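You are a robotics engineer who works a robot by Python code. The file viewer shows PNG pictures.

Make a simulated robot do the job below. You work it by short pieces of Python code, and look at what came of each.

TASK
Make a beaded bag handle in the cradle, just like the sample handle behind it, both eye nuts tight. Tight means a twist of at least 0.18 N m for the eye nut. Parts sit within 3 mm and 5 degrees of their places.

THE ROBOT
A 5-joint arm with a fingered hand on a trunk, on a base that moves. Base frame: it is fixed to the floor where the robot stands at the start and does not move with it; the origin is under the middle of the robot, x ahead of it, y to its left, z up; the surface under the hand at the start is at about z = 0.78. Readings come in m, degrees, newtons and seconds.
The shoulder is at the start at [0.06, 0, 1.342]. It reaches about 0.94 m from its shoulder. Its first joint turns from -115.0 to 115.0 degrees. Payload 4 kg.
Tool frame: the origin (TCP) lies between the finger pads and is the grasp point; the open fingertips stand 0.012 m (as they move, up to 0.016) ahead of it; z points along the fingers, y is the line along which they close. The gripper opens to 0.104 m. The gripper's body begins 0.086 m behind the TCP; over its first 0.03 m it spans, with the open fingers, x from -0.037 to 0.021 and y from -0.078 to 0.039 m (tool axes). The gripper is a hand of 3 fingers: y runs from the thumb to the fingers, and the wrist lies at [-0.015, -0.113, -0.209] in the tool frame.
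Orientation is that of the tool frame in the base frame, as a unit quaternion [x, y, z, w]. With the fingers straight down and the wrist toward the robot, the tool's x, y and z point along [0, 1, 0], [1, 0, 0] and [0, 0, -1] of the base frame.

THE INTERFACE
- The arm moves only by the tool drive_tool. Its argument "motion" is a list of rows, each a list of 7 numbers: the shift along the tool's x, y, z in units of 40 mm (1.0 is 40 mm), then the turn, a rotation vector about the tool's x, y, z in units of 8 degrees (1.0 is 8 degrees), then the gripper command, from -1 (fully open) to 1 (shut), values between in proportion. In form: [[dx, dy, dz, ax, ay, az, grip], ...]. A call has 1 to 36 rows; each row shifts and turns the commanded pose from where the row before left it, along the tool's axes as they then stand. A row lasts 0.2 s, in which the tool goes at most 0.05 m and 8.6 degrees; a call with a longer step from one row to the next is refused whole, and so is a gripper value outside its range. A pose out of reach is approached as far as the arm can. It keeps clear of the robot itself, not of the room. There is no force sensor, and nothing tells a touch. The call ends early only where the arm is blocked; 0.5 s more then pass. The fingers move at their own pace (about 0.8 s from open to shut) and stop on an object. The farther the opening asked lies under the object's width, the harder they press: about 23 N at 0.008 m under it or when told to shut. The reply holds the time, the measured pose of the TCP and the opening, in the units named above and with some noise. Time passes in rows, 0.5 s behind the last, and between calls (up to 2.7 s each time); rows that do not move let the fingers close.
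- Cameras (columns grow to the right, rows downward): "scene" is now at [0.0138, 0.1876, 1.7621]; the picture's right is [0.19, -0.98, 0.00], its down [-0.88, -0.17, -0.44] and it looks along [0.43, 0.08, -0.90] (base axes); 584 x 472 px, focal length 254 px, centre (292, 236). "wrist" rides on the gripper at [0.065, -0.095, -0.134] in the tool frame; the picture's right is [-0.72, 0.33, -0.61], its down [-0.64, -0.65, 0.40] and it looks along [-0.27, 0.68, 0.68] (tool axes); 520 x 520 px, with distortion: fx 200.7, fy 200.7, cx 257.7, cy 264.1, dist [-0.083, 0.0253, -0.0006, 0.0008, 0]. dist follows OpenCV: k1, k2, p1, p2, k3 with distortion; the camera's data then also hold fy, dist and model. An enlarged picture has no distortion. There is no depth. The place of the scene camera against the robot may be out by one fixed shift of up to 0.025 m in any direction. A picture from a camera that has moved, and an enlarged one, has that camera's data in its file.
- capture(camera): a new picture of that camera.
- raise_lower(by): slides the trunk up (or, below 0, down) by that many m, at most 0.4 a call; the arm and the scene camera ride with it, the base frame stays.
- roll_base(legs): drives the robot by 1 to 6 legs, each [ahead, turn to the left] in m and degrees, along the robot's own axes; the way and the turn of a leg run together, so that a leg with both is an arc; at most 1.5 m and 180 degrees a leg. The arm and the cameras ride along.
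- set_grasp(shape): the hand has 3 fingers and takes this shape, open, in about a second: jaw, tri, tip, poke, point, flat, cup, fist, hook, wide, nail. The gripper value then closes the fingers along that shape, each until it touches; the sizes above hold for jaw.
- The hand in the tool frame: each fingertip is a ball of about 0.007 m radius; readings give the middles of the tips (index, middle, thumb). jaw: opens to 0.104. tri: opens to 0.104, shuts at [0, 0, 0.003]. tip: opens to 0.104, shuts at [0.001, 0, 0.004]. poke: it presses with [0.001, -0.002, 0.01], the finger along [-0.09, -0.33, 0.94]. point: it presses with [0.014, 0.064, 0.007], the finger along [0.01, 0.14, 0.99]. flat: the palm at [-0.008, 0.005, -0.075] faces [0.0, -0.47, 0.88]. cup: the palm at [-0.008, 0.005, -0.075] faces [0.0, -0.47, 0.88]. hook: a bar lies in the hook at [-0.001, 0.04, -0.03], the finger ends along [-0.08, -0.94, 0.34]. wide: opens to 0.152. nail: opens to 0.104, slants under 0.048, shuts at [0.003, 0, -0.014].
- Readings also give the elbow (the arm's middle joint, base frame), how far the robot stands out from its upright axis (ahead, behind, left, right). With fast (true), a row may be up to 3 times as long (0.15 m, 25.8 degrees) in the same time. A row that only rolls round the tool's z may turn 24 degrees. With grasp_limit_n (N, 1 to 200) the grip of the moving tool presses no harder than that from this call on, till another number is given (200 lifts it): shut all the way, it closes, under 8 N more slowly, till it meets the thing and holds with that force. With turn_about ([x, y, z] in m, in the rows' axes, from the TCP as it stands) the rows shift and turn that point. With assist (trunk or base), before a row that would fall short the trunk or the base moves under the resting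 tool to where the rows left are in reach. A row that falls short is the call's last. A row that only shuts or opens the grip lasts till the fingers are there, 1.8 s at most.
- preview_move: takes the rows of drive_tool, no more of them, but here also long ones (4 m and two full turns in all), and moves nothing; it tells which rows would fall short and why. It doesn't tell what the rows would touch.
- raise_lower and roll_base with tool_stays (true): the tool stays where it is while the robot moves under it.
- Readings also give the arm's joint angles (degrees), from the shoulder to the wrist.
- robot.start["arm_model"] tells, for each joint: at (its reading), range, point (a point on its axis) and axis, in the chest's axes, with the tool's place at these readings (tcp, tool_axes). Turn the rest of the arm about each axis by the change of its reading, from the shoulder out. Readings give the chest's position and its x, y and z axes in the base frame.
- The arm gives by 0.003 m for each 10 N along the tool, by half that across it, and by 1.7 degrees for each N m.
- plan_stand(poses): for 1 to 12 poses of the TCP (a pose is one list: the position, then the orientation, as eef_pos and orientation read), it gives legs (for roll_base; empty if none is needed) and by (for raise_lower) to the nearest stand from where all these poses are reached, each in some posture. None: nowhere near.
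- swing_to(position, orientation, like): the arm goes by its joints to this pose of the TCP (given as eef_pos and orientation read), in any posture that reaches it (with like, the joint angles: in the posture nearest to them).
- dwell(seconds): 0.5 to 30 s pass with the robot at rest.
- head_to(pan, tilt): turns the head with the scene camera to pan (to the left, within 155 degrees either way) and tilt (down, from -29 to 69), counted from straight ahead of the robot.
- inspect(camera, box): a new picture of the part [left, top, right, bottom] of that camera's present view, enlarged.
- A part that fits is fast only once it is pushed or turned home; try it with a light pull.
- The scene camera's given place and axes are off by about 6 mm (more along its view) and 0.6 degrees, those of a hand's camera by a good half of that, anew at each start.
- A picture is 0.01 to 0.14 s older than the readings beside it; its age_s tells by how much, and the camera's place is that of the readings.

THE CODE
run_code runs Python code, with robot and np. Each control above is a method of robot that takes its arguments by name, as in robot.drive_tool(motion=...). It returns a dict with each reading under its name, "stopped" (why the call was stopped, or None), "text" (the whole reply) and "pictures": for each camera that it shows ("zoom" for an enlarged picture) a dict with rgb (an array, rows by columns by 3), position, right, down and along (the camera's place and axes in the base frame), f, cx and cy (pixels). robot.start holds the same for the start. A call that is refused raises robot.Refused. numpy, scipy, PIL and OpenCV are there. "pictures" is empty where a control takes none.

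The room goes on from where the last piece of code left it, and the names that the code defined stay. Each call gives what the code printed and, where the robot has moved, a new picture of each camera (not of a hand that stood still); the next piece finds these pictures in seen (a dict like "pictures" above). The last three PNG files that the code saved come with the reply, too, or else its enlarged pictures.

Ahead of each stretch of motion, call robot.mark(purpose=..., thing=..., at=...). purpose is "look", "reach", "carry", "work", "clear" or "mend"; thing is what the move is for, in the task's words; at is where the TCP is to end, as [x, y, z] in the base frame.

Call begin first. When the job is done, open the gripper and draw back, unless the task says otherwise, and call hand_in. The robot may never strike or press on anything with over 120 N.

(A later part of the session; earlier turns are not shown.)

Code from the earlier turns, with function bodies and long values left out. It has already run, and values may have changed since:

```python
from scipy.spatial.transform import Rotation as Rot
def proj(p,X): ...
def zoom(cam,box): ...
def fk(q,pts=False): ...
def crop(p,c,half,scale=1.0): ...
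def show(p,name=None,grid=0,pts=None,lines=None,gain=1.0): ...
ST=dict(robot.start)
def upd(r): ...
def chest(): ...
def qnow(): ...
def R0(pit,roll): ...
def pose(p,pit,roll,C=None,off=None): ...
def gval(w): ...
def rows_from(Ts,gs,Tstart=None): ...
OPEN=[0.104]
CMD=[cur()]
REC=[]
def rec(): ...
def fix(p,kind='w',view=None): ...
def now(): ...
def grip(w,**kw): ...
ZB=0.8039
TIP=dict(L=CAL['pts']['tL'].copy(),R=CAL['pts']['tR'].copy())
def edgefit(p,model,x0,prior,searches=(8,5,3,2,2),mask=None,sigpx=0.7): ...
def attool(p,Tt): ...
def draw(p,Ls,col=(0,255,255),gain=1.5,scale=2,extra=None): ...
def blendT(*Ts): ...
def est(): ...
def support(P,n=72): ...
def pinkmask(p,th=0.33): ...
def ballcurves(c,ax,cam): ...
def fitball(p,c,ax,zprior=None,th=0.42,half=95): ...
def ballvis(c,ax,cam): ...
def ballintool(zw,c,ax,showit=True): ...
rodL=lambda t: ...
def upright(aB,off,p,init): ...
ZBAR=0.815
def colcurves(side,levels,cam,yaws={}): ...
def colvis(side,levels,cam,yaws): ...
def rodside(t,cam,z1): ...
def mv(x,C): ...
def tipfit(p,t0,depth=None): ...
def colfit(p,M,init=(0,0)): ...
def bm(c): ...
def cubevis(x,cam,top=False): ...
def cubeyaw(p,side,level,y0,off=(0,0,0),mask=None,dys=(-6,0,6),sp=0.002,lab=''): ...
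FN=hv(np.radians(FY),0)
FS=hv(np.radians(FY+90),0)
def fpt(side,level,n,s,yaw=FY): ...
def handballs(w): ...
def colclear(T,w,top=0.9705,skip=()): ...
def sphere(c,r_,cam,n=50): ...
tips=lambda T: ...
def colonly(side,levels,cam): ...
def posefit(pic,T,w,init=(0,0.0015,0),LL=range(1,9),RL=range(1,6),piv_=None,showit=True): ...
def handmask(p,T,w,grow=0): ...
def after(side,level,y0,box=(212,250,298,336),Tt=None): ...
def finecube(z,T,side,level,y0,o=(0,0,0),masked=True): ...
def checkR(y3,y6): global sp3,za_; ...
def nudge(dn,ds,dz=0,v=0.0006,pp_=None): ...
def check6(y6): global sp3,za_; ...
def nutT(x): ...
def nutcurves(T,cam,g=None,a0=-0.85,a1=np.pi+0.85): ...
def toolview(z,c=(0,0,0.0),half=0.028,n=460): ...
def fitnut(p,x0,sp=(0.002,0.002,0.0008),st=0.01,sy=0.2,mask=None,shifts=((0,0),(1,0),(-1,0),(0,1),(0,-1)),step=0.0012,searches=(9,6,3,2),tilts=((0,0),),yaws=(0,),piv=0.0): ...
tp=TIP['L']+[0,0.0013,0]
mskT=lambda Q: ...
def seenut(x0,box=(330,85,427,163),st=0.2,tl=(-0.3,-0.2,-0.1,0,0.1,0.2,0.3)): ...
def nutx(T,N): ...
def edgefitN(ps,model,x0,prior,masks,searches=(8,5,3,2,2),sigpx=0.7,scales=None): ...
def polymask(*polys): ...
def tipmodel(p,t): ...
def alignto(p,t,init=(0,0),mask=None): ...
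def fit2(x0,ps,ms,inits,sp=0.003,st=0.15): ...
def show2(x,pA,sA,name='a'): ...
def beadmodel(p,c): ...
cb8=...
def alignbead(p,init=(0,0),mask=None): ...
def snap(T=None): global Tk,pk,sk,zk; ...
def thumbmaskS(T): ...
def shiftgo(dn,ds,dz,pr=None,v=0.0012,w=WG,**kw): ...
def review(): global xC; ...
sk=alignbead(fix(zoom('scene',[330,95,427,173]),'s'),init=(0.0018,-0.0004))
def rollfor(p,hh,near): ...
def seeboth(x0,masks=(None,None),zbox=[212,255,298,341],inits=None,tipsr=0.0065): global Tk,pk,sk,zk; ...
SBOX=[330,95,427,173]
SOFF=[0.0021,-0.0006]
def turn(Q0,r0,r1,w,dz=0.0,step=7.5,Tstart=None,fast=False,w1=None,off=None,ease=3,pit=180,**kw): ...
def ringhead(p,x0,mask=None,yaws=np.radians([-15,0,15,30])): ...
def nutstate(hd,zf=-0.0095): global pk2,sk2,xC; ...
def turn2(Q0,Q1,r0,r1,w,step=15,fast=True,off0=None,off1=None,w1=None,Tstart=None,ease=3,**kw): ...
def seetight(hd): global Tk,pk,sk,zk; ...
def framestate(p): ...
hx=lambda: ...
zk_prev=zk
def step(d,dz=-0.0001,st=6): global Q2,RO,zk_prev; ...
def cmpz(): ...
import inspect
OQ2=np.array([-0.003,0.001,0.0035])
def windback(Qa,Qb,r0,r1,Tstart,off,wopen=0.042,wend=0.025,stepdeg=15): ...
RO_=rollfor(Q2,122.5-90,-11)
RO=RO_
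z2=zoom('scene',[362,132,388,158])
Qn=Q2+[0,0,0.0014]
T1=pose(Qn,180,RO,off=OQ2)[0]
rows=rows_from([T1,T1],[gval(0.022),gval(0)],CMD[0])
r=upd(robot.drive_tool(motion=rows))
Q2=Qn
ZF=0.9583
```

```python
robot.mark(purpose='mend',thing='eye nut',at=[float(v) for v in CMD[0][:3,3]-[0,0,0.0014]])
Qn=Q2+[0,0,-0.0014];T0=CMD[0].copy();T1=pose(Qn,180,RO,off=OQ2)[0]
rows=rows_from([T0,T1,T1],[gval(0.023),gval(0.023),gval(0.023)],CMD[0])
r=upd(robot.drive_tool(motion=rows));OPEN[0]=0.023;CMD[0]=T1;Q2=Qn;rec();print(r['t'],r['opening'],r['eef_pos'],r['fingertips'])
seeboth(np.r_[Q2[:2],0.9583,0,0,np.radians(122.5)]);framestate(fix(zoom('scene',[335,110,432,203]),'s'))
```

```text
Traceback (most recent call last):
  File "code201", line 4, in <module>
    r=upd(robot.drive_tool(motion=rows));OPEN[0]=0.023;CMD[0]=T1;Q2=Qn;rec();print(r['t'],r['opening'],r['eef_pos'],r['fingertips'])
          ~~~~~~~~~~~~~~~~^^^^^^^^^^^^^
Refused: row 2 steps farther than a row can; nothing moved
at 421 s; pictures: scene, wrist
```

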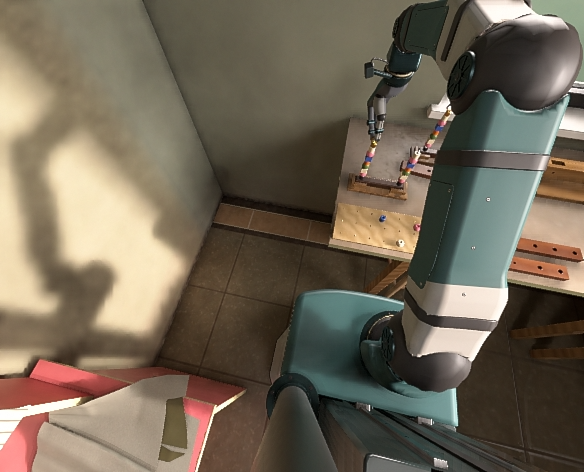

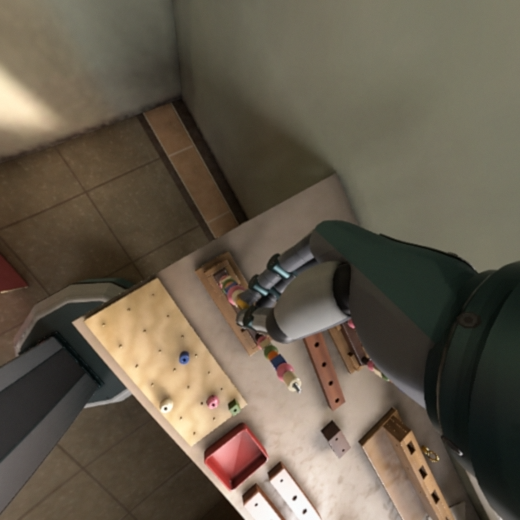

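```python
import types
for n,f in list(globals().items()):
    if isinstance(f,types.FunctionType):
        names=set(f.__code__.co_names)
        for c in f.__code__.co_consts:
            if isinstance(c,types.CodeType): names|=set(c.co_names)
        hit=names&{'T0','T1','Qn','Qa','r0','Tn','Ts_','n','v','s','z1','z2','f','p','a','b','c','x','best','nm','Tt','xx','r_','d_','a_','q_','l','Q','T','q','ok','i','Ts','gs','rows'}
        if hit and f.__code__.co_filename.startswith('code'): print(n,hit)
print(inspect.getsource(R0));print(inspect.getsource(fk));print(robot.start['arm_model'])
```

```text
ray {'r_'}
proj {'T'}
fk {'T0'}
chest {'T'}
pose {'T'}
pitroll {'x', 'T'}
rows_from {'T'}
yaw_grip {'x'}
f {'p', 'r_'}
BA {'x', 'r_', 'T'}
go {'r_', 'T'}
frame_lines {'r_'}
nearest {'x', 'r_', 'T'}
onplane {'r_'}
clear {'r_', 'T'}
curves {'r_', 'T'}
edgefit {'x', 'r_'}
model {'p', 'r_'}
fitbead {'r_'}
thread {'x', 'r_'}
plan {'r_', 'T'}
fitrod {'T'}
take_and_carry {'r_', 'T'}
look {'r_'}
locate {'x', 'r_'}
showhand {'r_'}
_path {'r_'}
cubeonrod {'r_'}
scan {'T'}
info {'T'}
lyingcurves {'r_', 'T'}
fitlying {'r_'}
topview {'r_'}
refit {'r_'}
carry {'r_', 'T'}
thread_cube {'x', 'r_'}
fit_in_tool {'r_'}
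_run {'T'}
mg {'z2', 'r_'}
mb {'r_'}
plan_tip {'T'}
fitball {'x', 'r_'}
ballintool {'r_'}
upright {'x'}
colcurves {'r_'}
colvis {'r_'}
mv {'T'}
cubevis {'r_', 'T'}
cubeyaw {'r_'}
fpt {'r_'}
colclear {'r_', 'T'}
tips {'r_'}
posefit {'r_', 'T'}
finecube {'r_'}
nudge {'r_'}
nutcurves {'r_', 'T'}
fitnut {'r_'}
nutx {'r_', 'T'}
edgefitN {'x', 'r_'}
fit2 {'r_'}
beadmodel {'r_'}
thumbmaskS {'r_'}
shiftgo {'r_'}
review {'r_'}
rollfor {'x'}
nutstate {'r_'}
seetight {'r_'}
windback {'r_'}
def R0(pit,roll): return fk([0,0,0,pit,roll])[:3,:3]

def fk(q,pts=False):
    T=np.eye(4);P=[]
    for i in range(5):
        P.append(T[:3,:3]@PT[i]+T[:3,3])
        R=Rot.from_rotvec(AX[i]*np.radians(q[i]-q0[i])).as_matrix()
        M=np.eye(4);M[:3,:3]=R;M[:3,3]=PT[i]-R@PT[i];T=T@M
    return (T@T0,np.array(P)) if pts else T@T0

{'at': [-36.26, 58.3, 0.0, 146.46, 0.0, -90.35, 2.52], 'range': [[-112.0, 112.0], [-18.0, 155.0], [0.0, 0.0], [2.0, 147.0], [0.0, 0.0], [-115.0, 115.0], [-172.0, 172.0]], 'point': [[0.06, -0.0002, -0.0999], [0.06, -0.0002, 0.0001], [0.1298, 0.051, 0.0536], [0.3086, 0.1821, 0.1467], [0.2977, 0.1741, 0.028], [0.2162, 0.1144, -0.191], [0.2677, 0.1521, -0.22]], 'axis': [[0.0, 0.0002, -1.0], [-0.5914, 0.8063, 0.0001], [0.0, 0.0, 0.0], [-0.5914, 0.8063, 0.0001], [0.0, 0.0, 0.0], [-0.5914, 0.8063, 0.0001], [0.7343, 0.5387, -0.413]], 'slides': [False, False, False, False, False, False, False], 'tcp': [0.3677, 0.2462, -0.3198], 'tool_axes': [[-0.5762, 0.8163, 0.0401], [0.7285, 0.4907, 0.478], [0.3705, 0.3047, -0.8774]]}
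at 421 s; pictures: none, as the robot has not moved
```

```python
T0=np.eye(4);Tq=chest()@fk(qnow());T0=np.linalg.inv(Tq)@REC[-1]['fk'];print(T0.round(4))
print(np.array(robot.start['arm_model']['tool_axes']).T,robot.start['arm_model']['tcp'])
T0_SAVE=T0.copy()
print((pose(Q2,180,RO,off=OQ2)[0]-CMD[0]).round(6))
import dis
G=set()
for n,f_ in list(globals().items()):
    if isinstance(f_,types.FunctionType) and f_.__code__.co_filename.startswith('code'):
        st=[f_.__code__]
        while st:
            c_=st.pop();st+=[k for k in c_.co_consts if isinstance(k,types.CodeType)]
            G|={i.argval for i in dis.get_instructions(c_) if i.opname=='LOAD_GLOBAL'}
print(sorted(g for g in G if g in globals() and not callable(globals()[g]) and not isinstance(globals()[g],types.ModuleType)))
```

```text
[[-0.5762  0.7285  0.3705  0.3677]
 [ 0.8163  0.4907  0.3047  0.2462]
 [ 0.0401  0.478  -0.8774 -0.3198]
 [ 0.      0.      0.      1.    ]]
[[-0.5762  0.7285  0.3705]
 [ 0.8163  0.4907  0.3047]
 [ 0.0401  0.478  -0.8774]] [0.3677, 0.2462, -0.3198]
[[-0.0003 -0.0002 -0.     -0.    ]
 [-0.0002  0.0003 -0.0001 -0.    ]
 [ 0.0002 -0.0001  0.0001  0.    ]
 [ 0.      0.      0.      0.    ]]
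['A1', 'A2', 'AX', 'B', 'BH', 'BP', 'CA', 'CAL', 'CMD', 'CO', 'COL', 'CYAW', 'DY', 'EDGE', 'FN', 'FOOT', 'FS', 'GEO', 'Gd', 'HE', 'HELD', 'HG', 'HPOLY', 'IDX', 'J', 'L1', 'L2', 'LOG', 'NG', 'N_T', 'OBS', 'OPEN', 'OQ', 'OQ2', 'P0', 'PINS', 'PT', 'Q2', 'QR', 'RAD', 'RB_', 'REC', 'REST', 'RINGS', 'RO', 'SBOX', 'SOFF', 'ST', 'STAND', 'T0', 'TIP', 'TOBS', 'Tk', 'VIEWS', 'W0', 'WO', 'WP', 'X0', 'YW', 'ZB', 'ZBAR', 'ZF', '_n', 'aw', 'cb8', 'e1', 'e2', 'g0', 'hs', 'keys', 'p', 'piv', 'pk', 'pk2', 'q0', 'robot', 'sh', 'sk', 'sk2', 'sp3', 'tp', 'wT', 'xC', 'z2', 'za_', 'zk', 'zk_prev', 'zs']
at 421 s; pictures: none, as the robot has not moved
```

```python
T0[:3,:3]=Rot.from_matrix(T0[:3,:3]).as_matrix();T0_SAVE=T0.copy()
print(np.abs(pose(Q2,180,RO,off=OQ2)[0]-CMD[0]).max())
Qn=Q2+[0,0,-0.0014];Ta=pose(Q2,180,RO,off=OQ2)[0];Tb=pose(Qn,180,RO,off=OQ2)[0]
rows=rows_from([Ta,Tb,Tb],[gval(0.023),gval(0.023),gval(0.023)],Ta);rows[0][:6]=[0]*6;print(np.round(rows,3))
r=upd(robot.drive_tool(motion=rows));OPEN[0]=0.023;CMD[0]=Tb;Q2=Qn;rec();print(r['t'],r['opening'],r['eef_pos'],r['fingertips'])
seeboth(np.r_[Q2[:2],0.9583,0,0,np.radians(122.5)]);framestate(fix(zoom('scene',[335,110,432,203]),'s'))
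```

```text
0.00025110639126119105
[[ 0.     0.     0.     0.     0.     0.     0.558]
 [-0.     0.021  0.028 -0.     0.     0.     0.558]
 [ 0.     0.     0.     0.     0.     0.     0.558]]
422.2 0.0224 [0.5156, 0.5135, 0.9873] [[0.0051, 0.0179, 0.0037], [-0.0106, 0.019, 0.0037], [0.0001, -0.0199, 0.0033]]
frame (right, down mm) L1: [ 1.4 -0.5] L5: [0.6 0.5] R1: [ 1.5 -0.1] R5: [0.4 0.1]
at 422 s; pictures: scene, wrist, a.png
```

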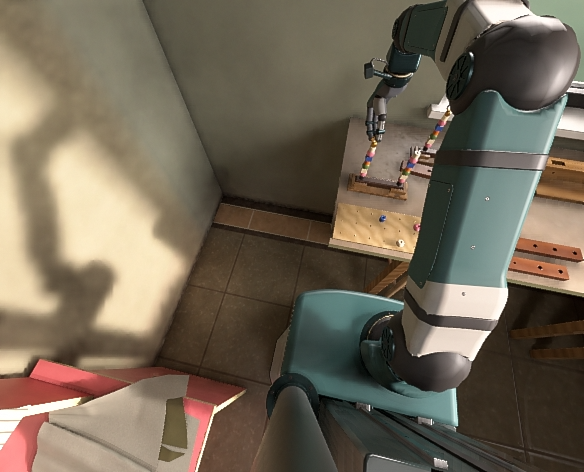

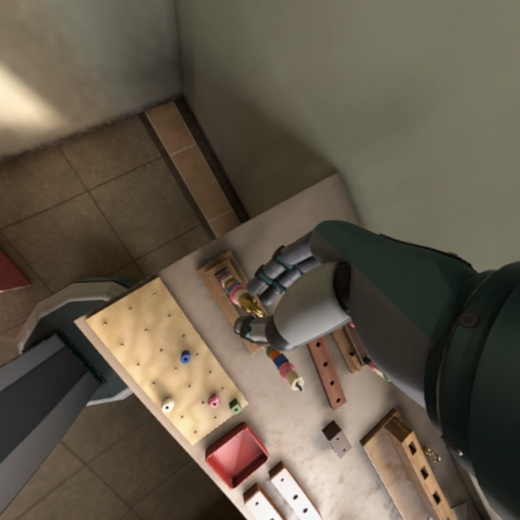

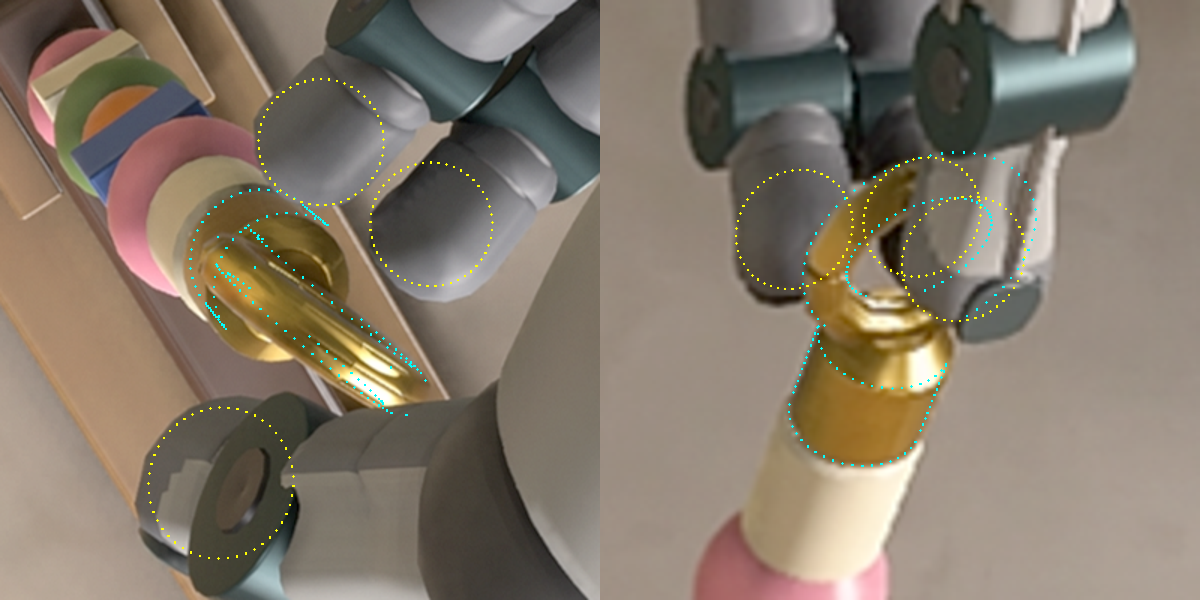

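```python
robot.mark(purpose='work',thing='eye nut',at=[float(v) for v in CMD[0][:3,3]])
r=grip(0.0);seetight(hx());framestate(sk)
```

```text
t 423.3 open 0.006 [[0.0062, 0.0058, 0.0035], [-0.011, 0.0097, 0.0036], [-0.0002, -0.0129, 0.0032]] [0.5159, 0.5134, 0.9874]
frame (right, down mm) L1: [ 1.5 -0.2] L5: [0.5 0.9] R1: [ 1.6 -0.2] R5: [0.4 0.3]
at 423 s; pictures: scene, wrist, a.png, b.png
```

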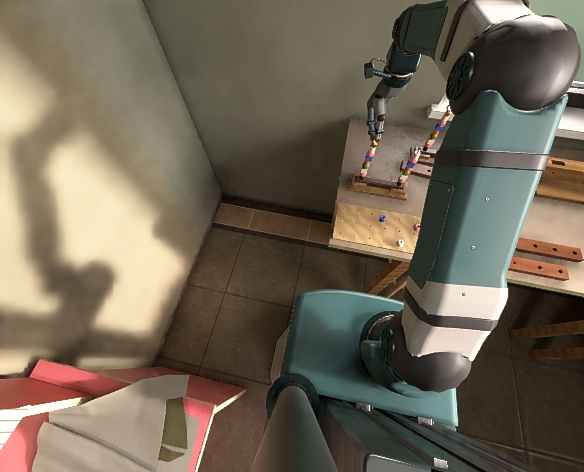

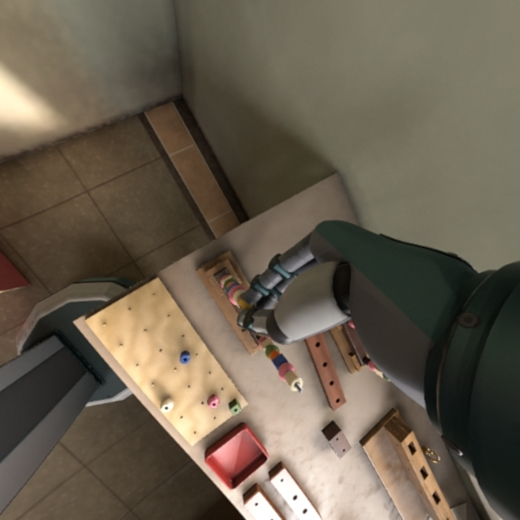

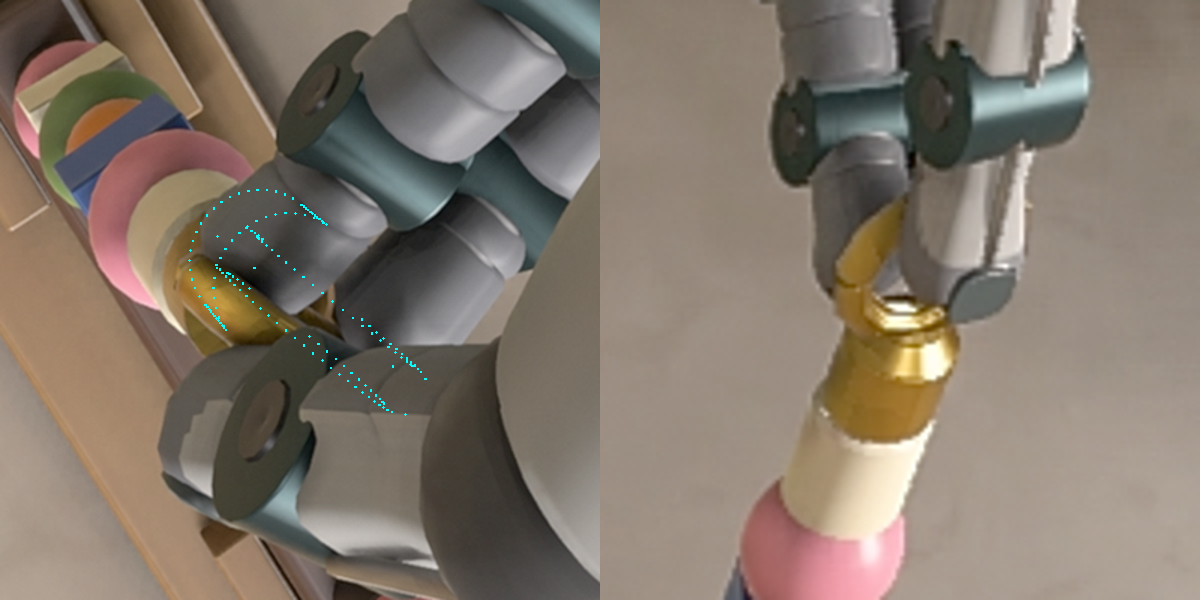

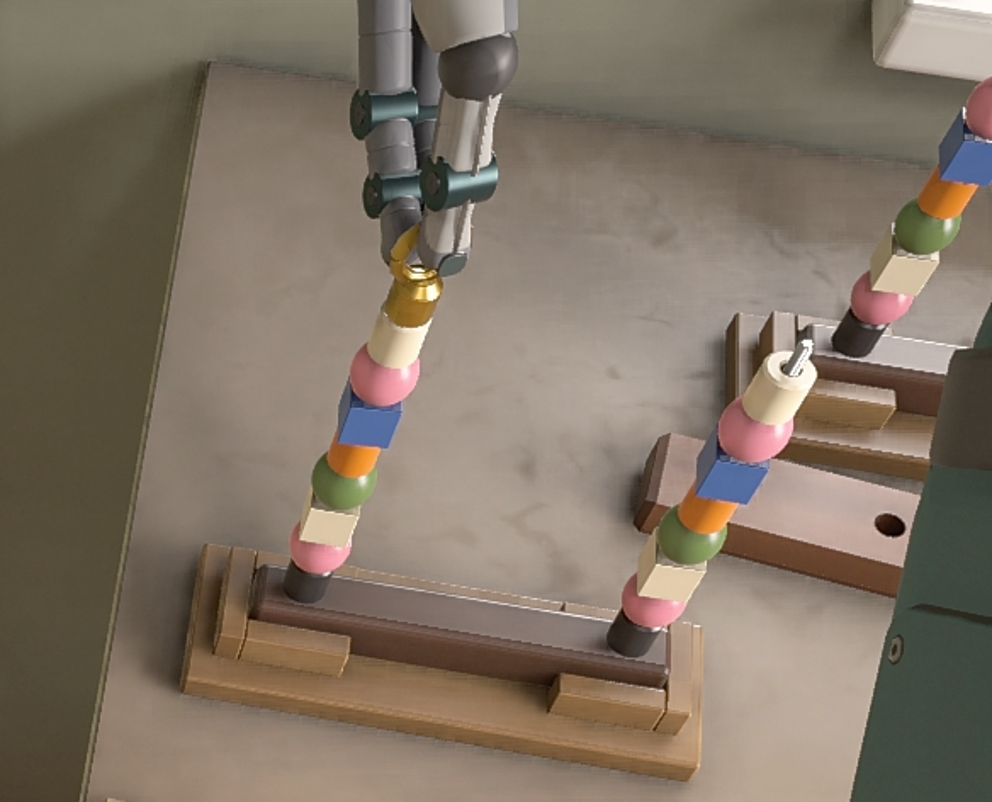

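```python
step(25);cmpz()
```

```text
t 425.3 7 rows; open 0.0018 roll 13.7 tips [[5.4, 3.7, 3.3], [-11.6, 4.9, 2.4], [5.5, -0.7, -1.0]] cam-cmd [1.8 0.3 1. ]
hand x heading 96.0
frame (right, down mm) L1: [ 0.8 -3.4] L5: [-2.5 -2.4] R1: [ 1.  -3.7] R5: [-3.3 -4.6]
at 426 s; pictures: scene, wrist, a.png, b.png, c.png
```

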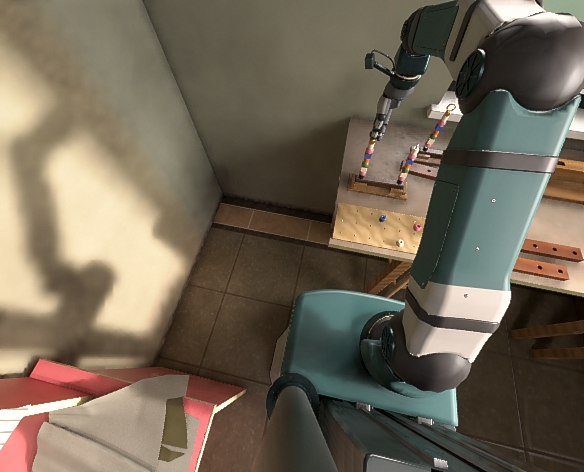

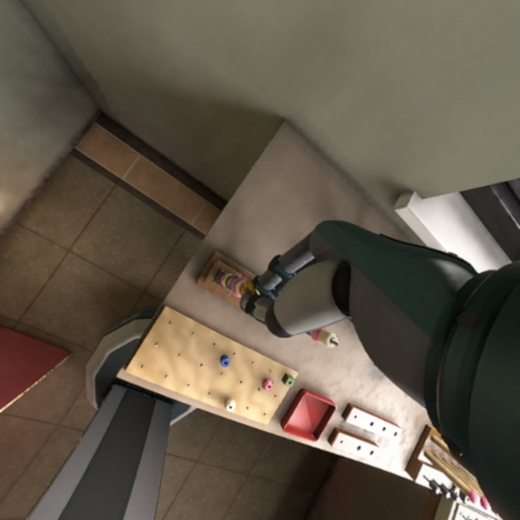

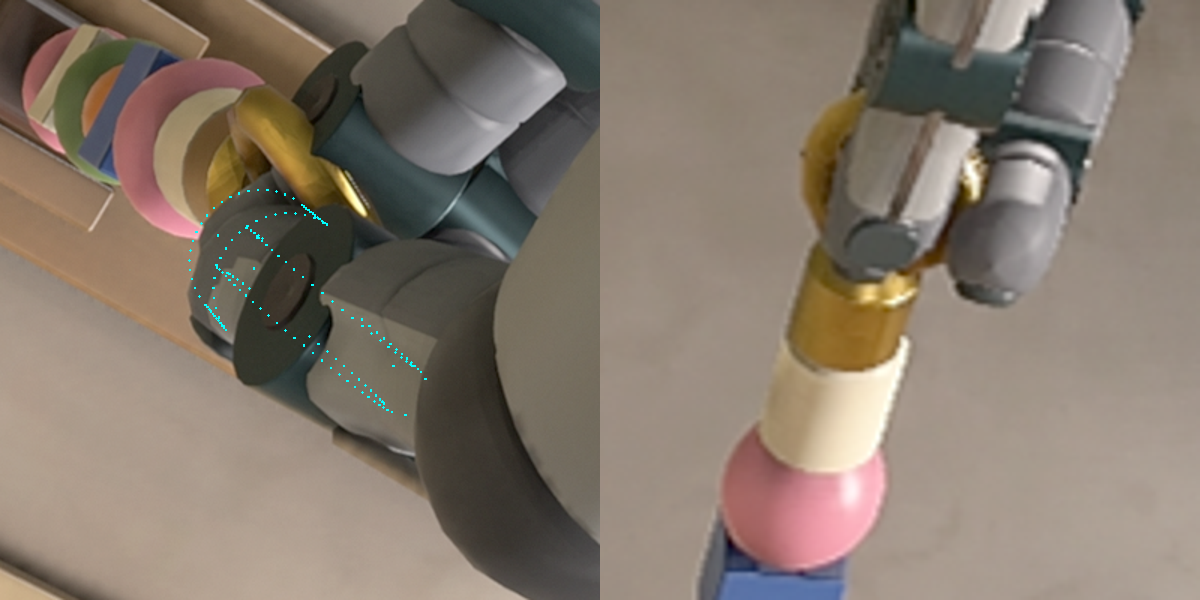

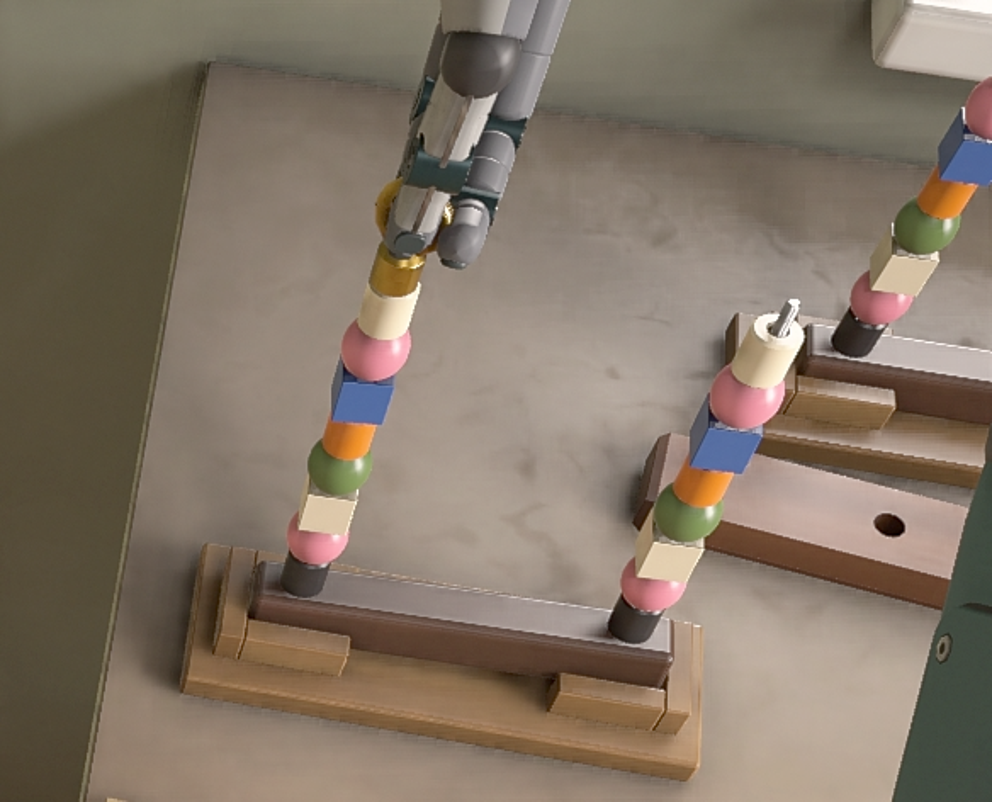

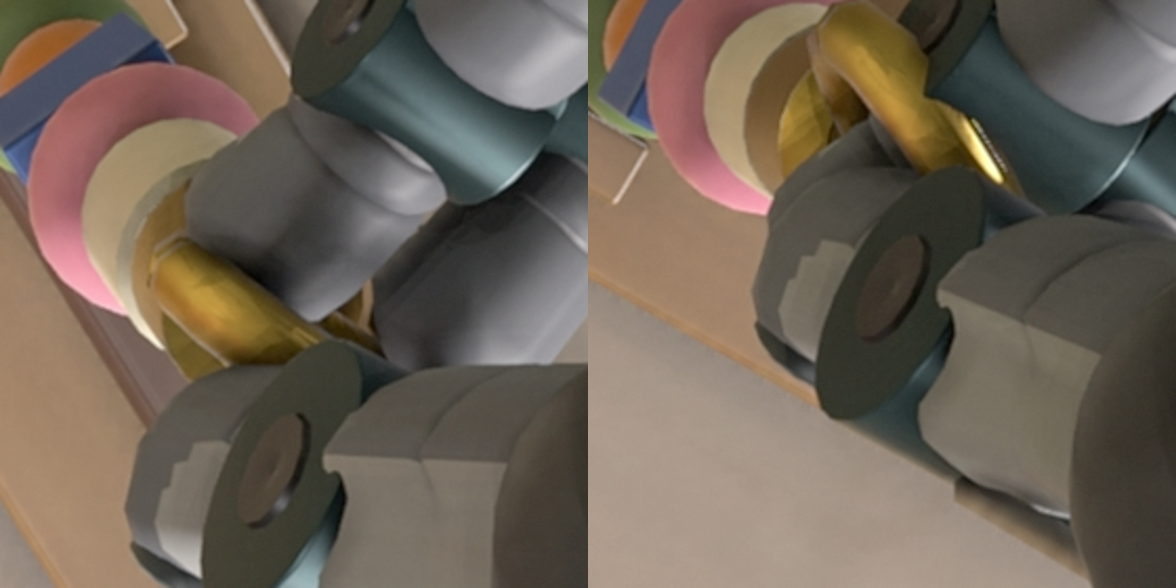

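```python
print(ST['eef_pos'],ST['joint angles']); print(cb8)
Tk=est();zk=zoom('wrist',[205,245,291,331]);pk=attool(zk,Tk);sk=fix(zoom('scene',SBOX),'s');sk['position']=sk['position']-np.array(sk['right'])*SOFF[0]-np.array(sk['down'])*SOFF[1]
ax=np.array([0,0,1.])+0.075*FN+0.025*FS;rv=np.cross([0,0,1],ax)
xi=np.r_[tp+[0,0,-0.011]+0.0125*FN+0.004*FS,rv[:2],np.radians(93)]
c=(nutT(xi)@[0,0,0.012,1])[:3]
show(np.hstack([draw(crop(pk,proj(pk,c),150),nutcurves(nutT(xi),pk['position']),scale=2,gain=1.4),draw(crop(sk,proj(sk,c),75),nutcurves(nutT(xi),sk['position']),scale=4,gain=1.5)]),'a')
```

```text
[0.5173, 0.5144, 0.9873] [-5.3, 36.0, 0.0, 79.2, 0.0, 64.6, 13.7]
[0.5171 0.5114 0.9579]
at 426 s; pictures: a.png
```

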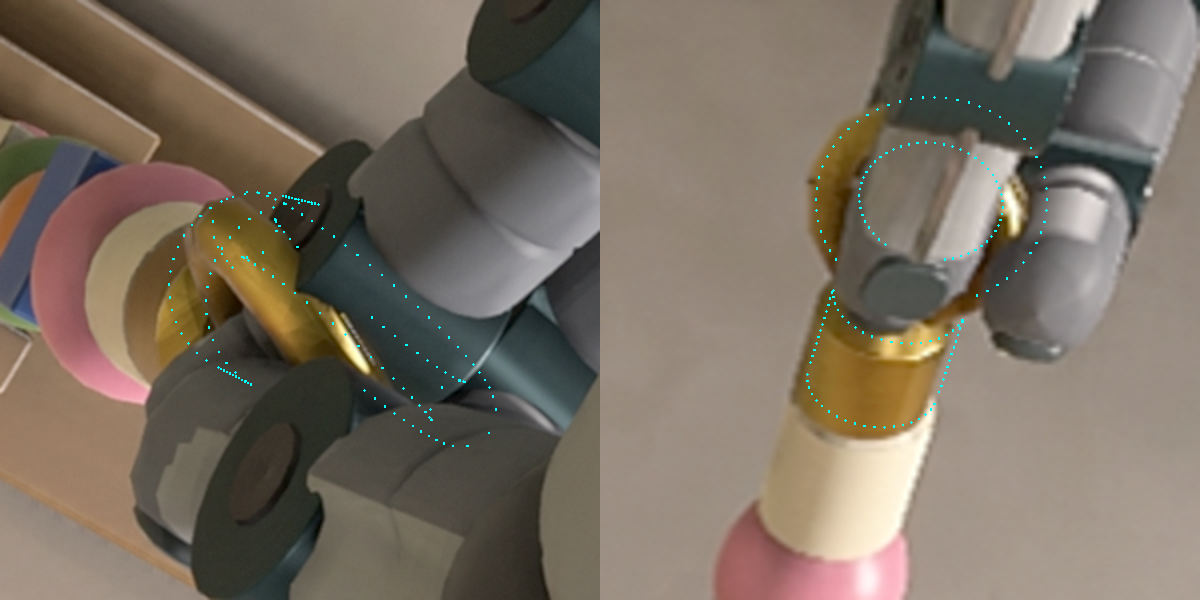

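```python
print(ZBAR,ZB,TIP)
sF=fix(zoom('scene',[335,110,432,203]),'s')
PV=(TIP['L']+TIP['R'])/2;PV[2]=0.79
def frameT(x):
    D=np.eye(4);D[:3,:3]=Rot.from_rotvec(x[3:6]).as_matrix();D[:3,3]=PV+x[:3]-D[:3,:3]@PV;return D
def fmodel(x,p,LL=range(1,9),RL=range(1,9)):
    D=frameT(x);cam=(np.linalg.inv(D)@np.r_[p['position'],1])[:3]
    key=(id(p),)
    if key not in _fc: _fc[key]=colonly('L',LL,cam)+colonly('R',RL,cam)
    return [c@D[:3,:3].T+D[:3,3] for c in _fc[key]]
sF['position']=sF['position']-np.array(sF['right'])*0.0008-np.array(sF['down'])*0.0
best=None
for tn in(0.05,0.07):
  for ts in(0.03,0.04):
    _fc={};rv=np.cross([0,0,1],FN*tn+FS*ts);x0=np.r_[0,0,0.003,rv]
    x,q_=edgefit(sF,lambda x:fmodel(x,sF),x0,lambda x:np.r_[(x[:3]-[0,0,0.003])/0.002,(x[3:]-rv)/0.03],searches=(8,5,3,2,2))
    D=frameT(x);print(round(q_,2),(x[:3]*1e3).round(1),np.degrees(x[3:]).round(2),'tipL shift n,s,z',[round(1e3*v,1) for v in((D@np.r_[TIP['L'],1])[:3]-TIP['L'])@np.c_[FN,FS,[0,0,1]]])
    if best is None or q_>best[1]: best=(x,q_)
xF=best[0];show(draw(sF,fmodel(xF,sF),scale=1.7,gain=1.4),'a')
```

```text
0.815 0.8039 {'L': array([0.5167, 0.5099, 0.9693]), 'R': array([0.5469, 0.3896, 0.9691])}
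0.91 [ 2.7 -0.7 -0.9] [-2.86  3.82  0.05] tipL shift n,s,z [np.float64(16.1), np.float64(4.4), np.float64(-3.5)]
0.92 [ 2.7 -0.7 -0.9] [-2.86  3.83  0.05] tipL shift n,s,z [np.float64(16.1), np.float64(4.4), np.float64(-3.5)]
0.9 [ 2.7 -0.7 -0.9] [-2.86  3.84  0.05] tipL shift n,s,z [np.float64(16.1), np.float64(4.4), np.float64(-3.5)]
0.91 [ 2.7 -0.7 -1. ] [-2.86  3.86  0.04] tipL shift n,s,z [np.float64(16.2), np.float64(4.4), np.float64(-3.6)]
at 426 s; pictures: a.png
```

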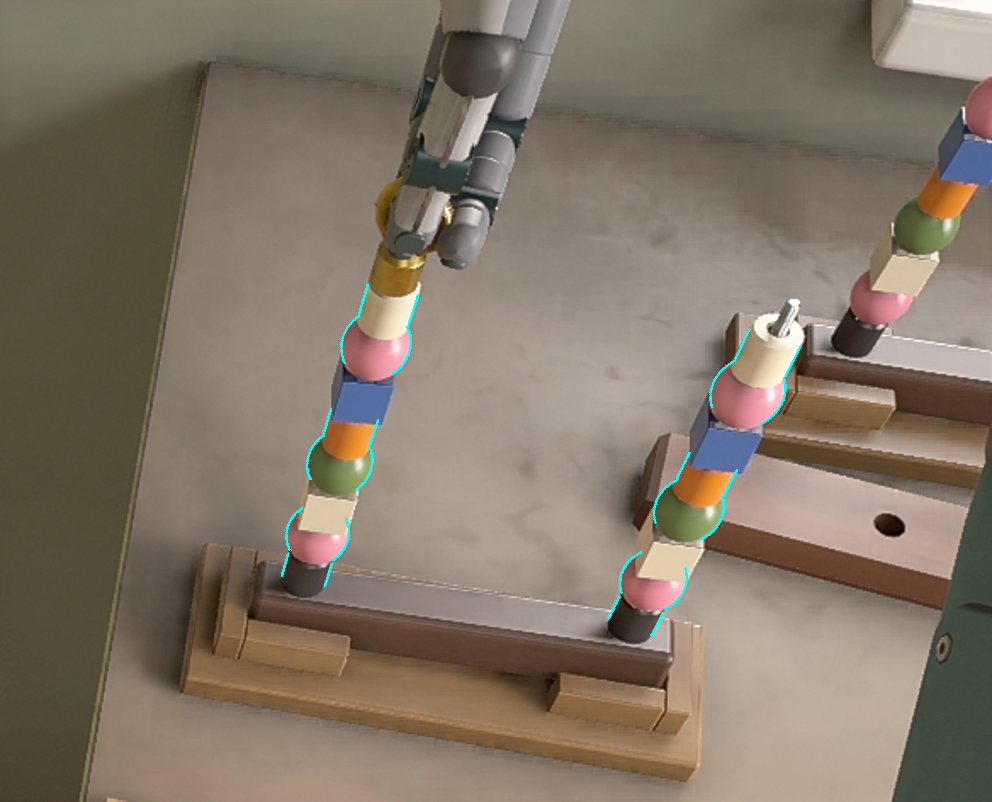

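```python
Tk=est();rc_=np.r_[tp[:2],0.9845]+0.0123*FN+0.0052*FS
OQ3=(np.linalg.inv(Tk)@np.r_[rc_,1])[:3];print('ring centre in tool',OQ3.round(4))
Qa=(CMD[0]@np.r_[OQ3,1])[:3];Qn=np.r_[tp[:2],0.9838]-0.0003*FN+(Qa-rc_)*0.5;print(Qa,Qn)
robot.mark(purpose='mend',thing='frame',at=[float(v) for v in pose(Qn,180,RO,off=OQ3)[0][:3,3]])
ss=(1-np.cos(np.linspace(0,np.pi,9)[1:]))/2
Ts=[pose(Qa+(Qn-Qa)*a,180,RO,off=OQ3)[0] for a in ss]
rows=rows_from(Ts,[gval(0)]*len(Ts),CMD[0]);print(np.round(rows[3],3))
r=upd(robot.drive_tool(motion=rows));CMD[0]=Ts[-1];Q2=Qn;OQ2=OQ3;Tk=rec();print(r['t'],r['opening'],r['eef_pos'],r['joint angles'],r['fingertips'],((Tk[:3,3]-Ts[-1][:3,3])*1e3).round(1))
def seeeye(hd,zbox=[205,245,291,331]):
    global Tk,zk,pk,sk,zk_prev
    zk_prev=zk;Tk=est();zk=zoom('wrist',zbox);pk=attool(zk,Tk);sk=fix(zoom('scene',[335,110,432,203]),'s')
    x0=np.r_[tp[:2],ZF,0,0,np.radians(hd)];c=(nutT(x0)@[0,0,0.018,1])[:3]
    a=draw(crop(pk,proj(pk,c),200),nutcurves(nutT(x0),pk['position']),scale=1.5,gain=1.4);b=draw(crop(sk,proj(sk,c),75),[],scale=4,gain=1.5);show(np.hstack([a,b]),'a');show(draw(sk,[],scale=1.7,gain=1.4),'b');framestate(sk)
seeeye(80)
```

```text
ring centre in tool [ 0.0039  0.0104 -0.003 ]
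[0.5267 0.519  0.9838] [0.5161 0.511  0.9835]
[-0.032 -0.043  0.034 -0.     0.006  0.008  1.   ]
428.2 0.0 [0.5062, 0.5073, 0.9872] [-4.9, 34.0, 0.0, 82.9, 0.0, 63.2, 13.9] [[0.0062, 0.0025, 0.0035], [-0.0112, 0.0029, 0.0016], [0.0033, -0.0018, 0.0003]] [ 0.3  0.8 -1.5]
frame (right, down mm) L1: [ 0.7 -0.3] L5: [-0.2  0.8] R1: [ 0.8 -1.2] R5: [-0.8 -0.5]
at 428 s; pictures: scene, wrist, a.png, b.png
```

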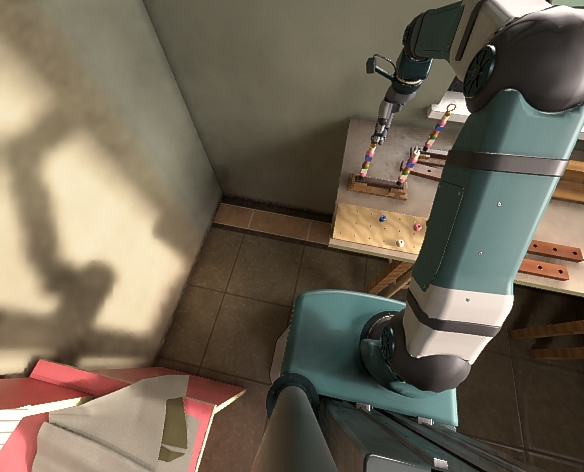

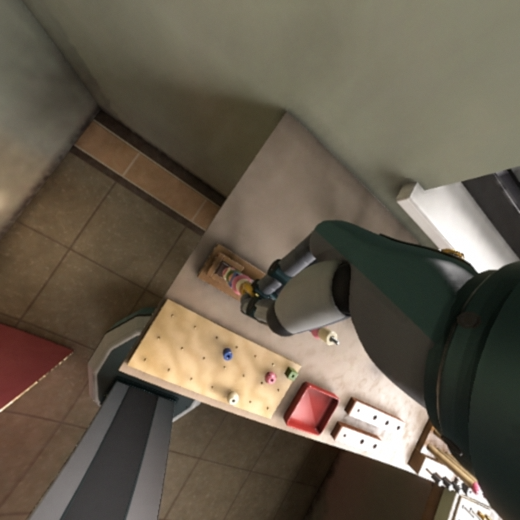

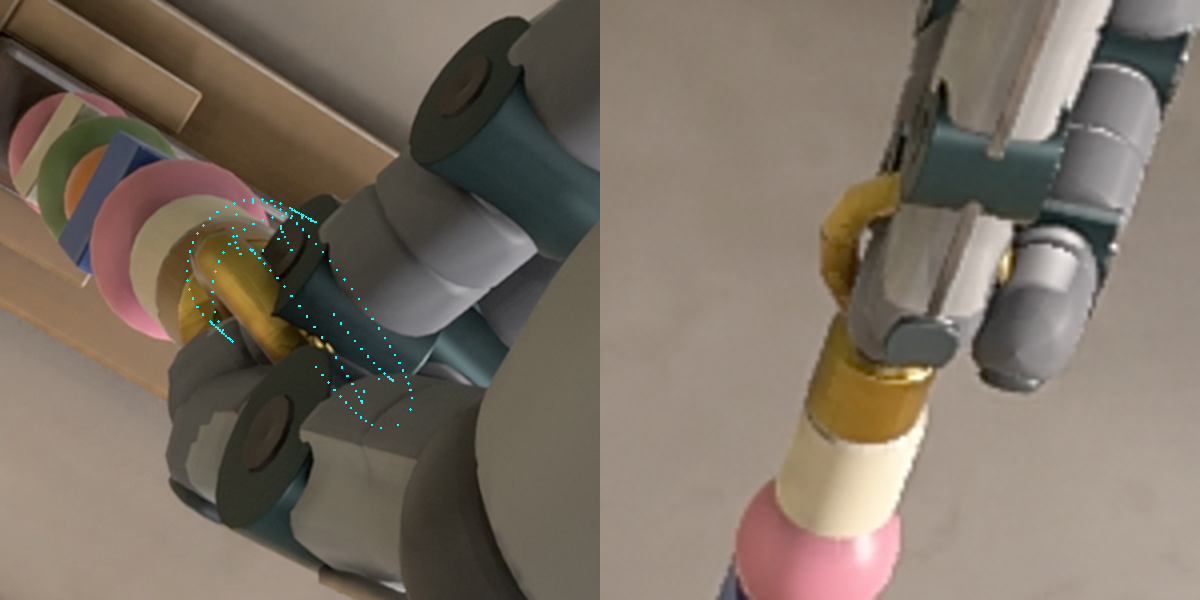

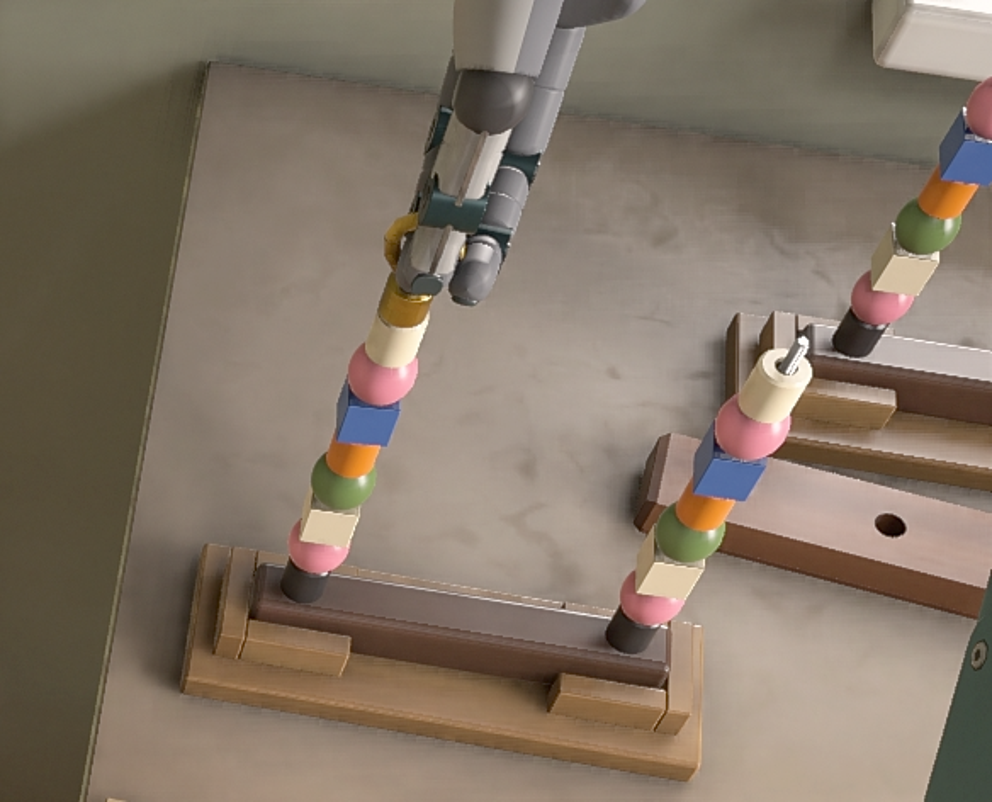

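```python
def eyestep(d,st=6,dQ=(0,0,0),off1=None,lag=0):
    global RO,Q2,OQ2
    Qn=Q2+np.array(dQ,float)+[0,0,-0.0008*d/360];r=turn2(Q2,Qn,RO,RO+d,0,step=st,fast=False,off0=OQ2,off1=off1);RO+=d;Q2=Qn
    if off1 is not None: OQ2=np.array(off1)
    R_=REC[-1];tw=lambda T:np.degrees(Rot.from_matrix(T[:3,:3]@CMD[0][:3,:3].T).as_rotvec()).round(2)
    print('hand x heading',round(hx(),1),'roll cmd',round(RO,2),'cam twist',tw(R_['cam']),'eef twist',tw(R_['eef']),ST['joint angles']);seeeye(hx()+lag);return r
robot.mark(purpose='work',thing='eye nut',at=[float(v) for v in pose(Q2,180,RO+35,off=OQ2)[0][:3,3]])
r=eyestep(35,off1=OQ2+[0.0008,-0.0003,0.0002])
```

```text
t 430.6 9 rows; open 0.0 roll 48.8 tips [[4.6, 0.3, 3.0], [-11.1, 3.3, 2.5], [-0.1, -2.0, 0.5]] cam-cmd [ 1.2 -0.4 -0.8]
hand x heading 59.7 roll cmd 48.57 cam twist [-0.06 -0.16 -0.19] eef twist [-0.01 -0.09 -0.19] [-4.1, 30.9, 0.0, 87.9, 0.0, 61.1, 48.8]
frame (right, down mm) L1: [ 1.3 -2.3] L5: [-0.1 -1.8] R1: [ 1.7 -2.3] R5: [-0.4 -2.4]
at 431 s; pictures: scene, wrist, a.png, b.png
```

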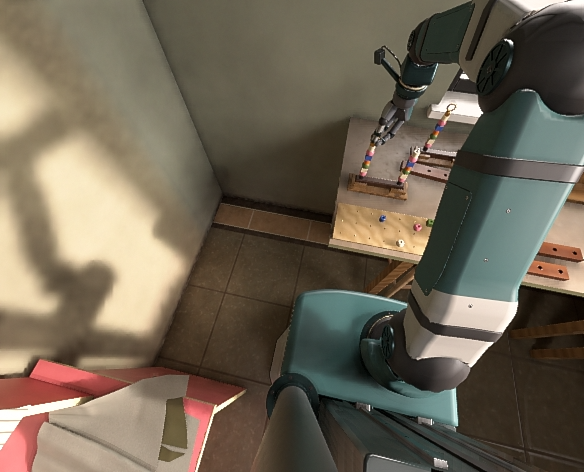

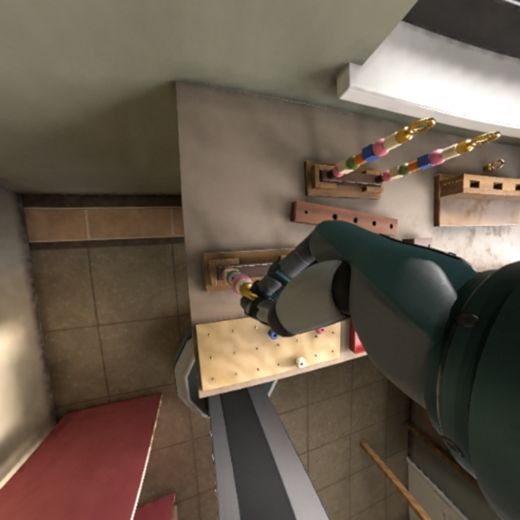

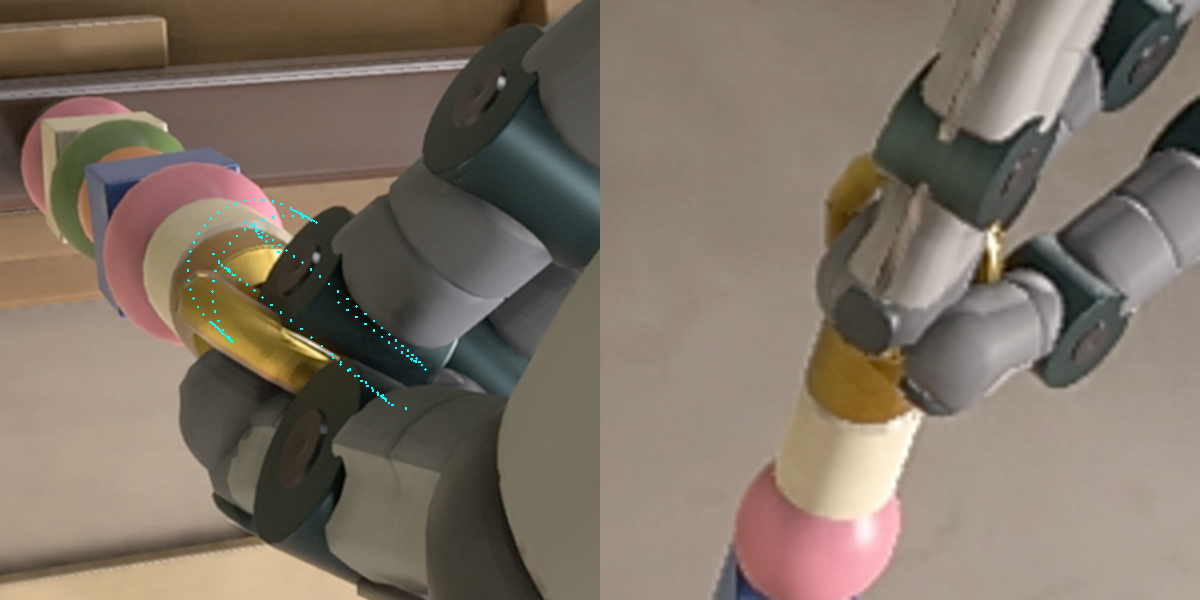

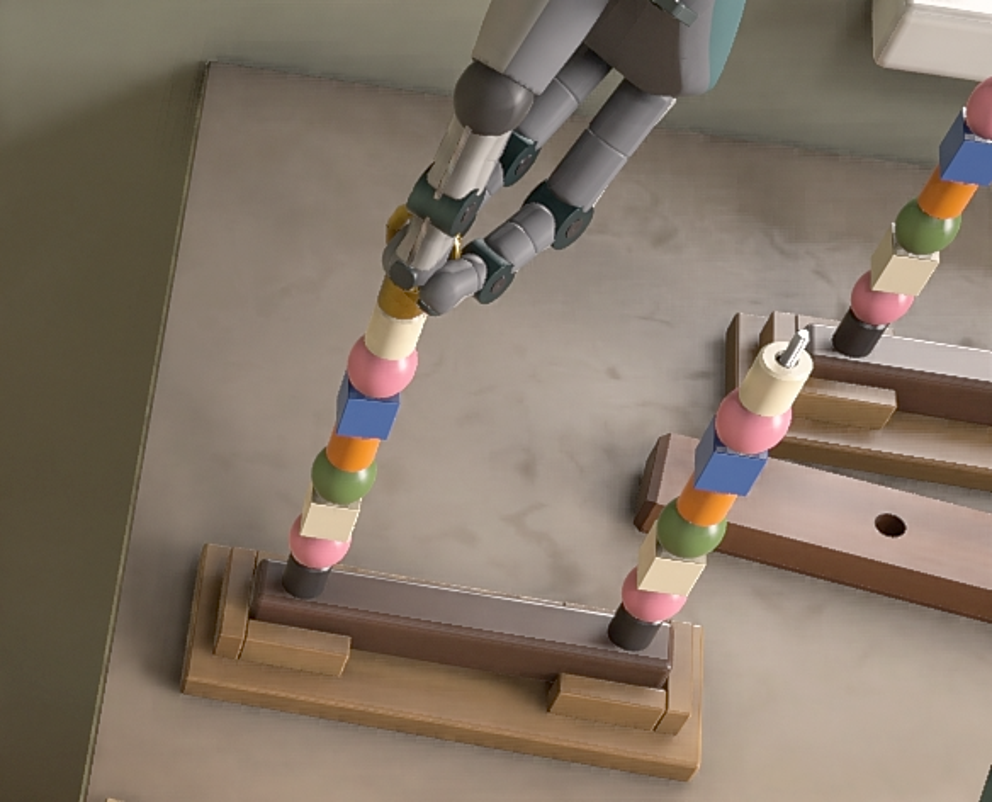

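```python
r=eyestep(20,st=5,lag=20)
```

```text
t 432.6 7 rows; open 0.0 roll 68.7 tips [[6.3, 0.6, 3.4], [-9.8, 1.0, 2.5], [-0.6, -0.9, 0.4]] cam-cmd [ 1.8  0.3 -0.6]
hand x heading 39.9 roll cmd 68.57 cam twist [-0.1  -0.03 -0.03] eef twist [-0.1   0.1  -0.13] [-4.3, 29.3, 0.0, 90.4, 0.0, 60.4, 68.7]
frame (right, down mm) L1: [ 1.1 -2.9] L5: [-0.8 -2. ] R1: [ 2.  -3.8] R5: [-0.8 -4.7]
at 433 s; pictures: scene, wrist, a.png, b.png
```

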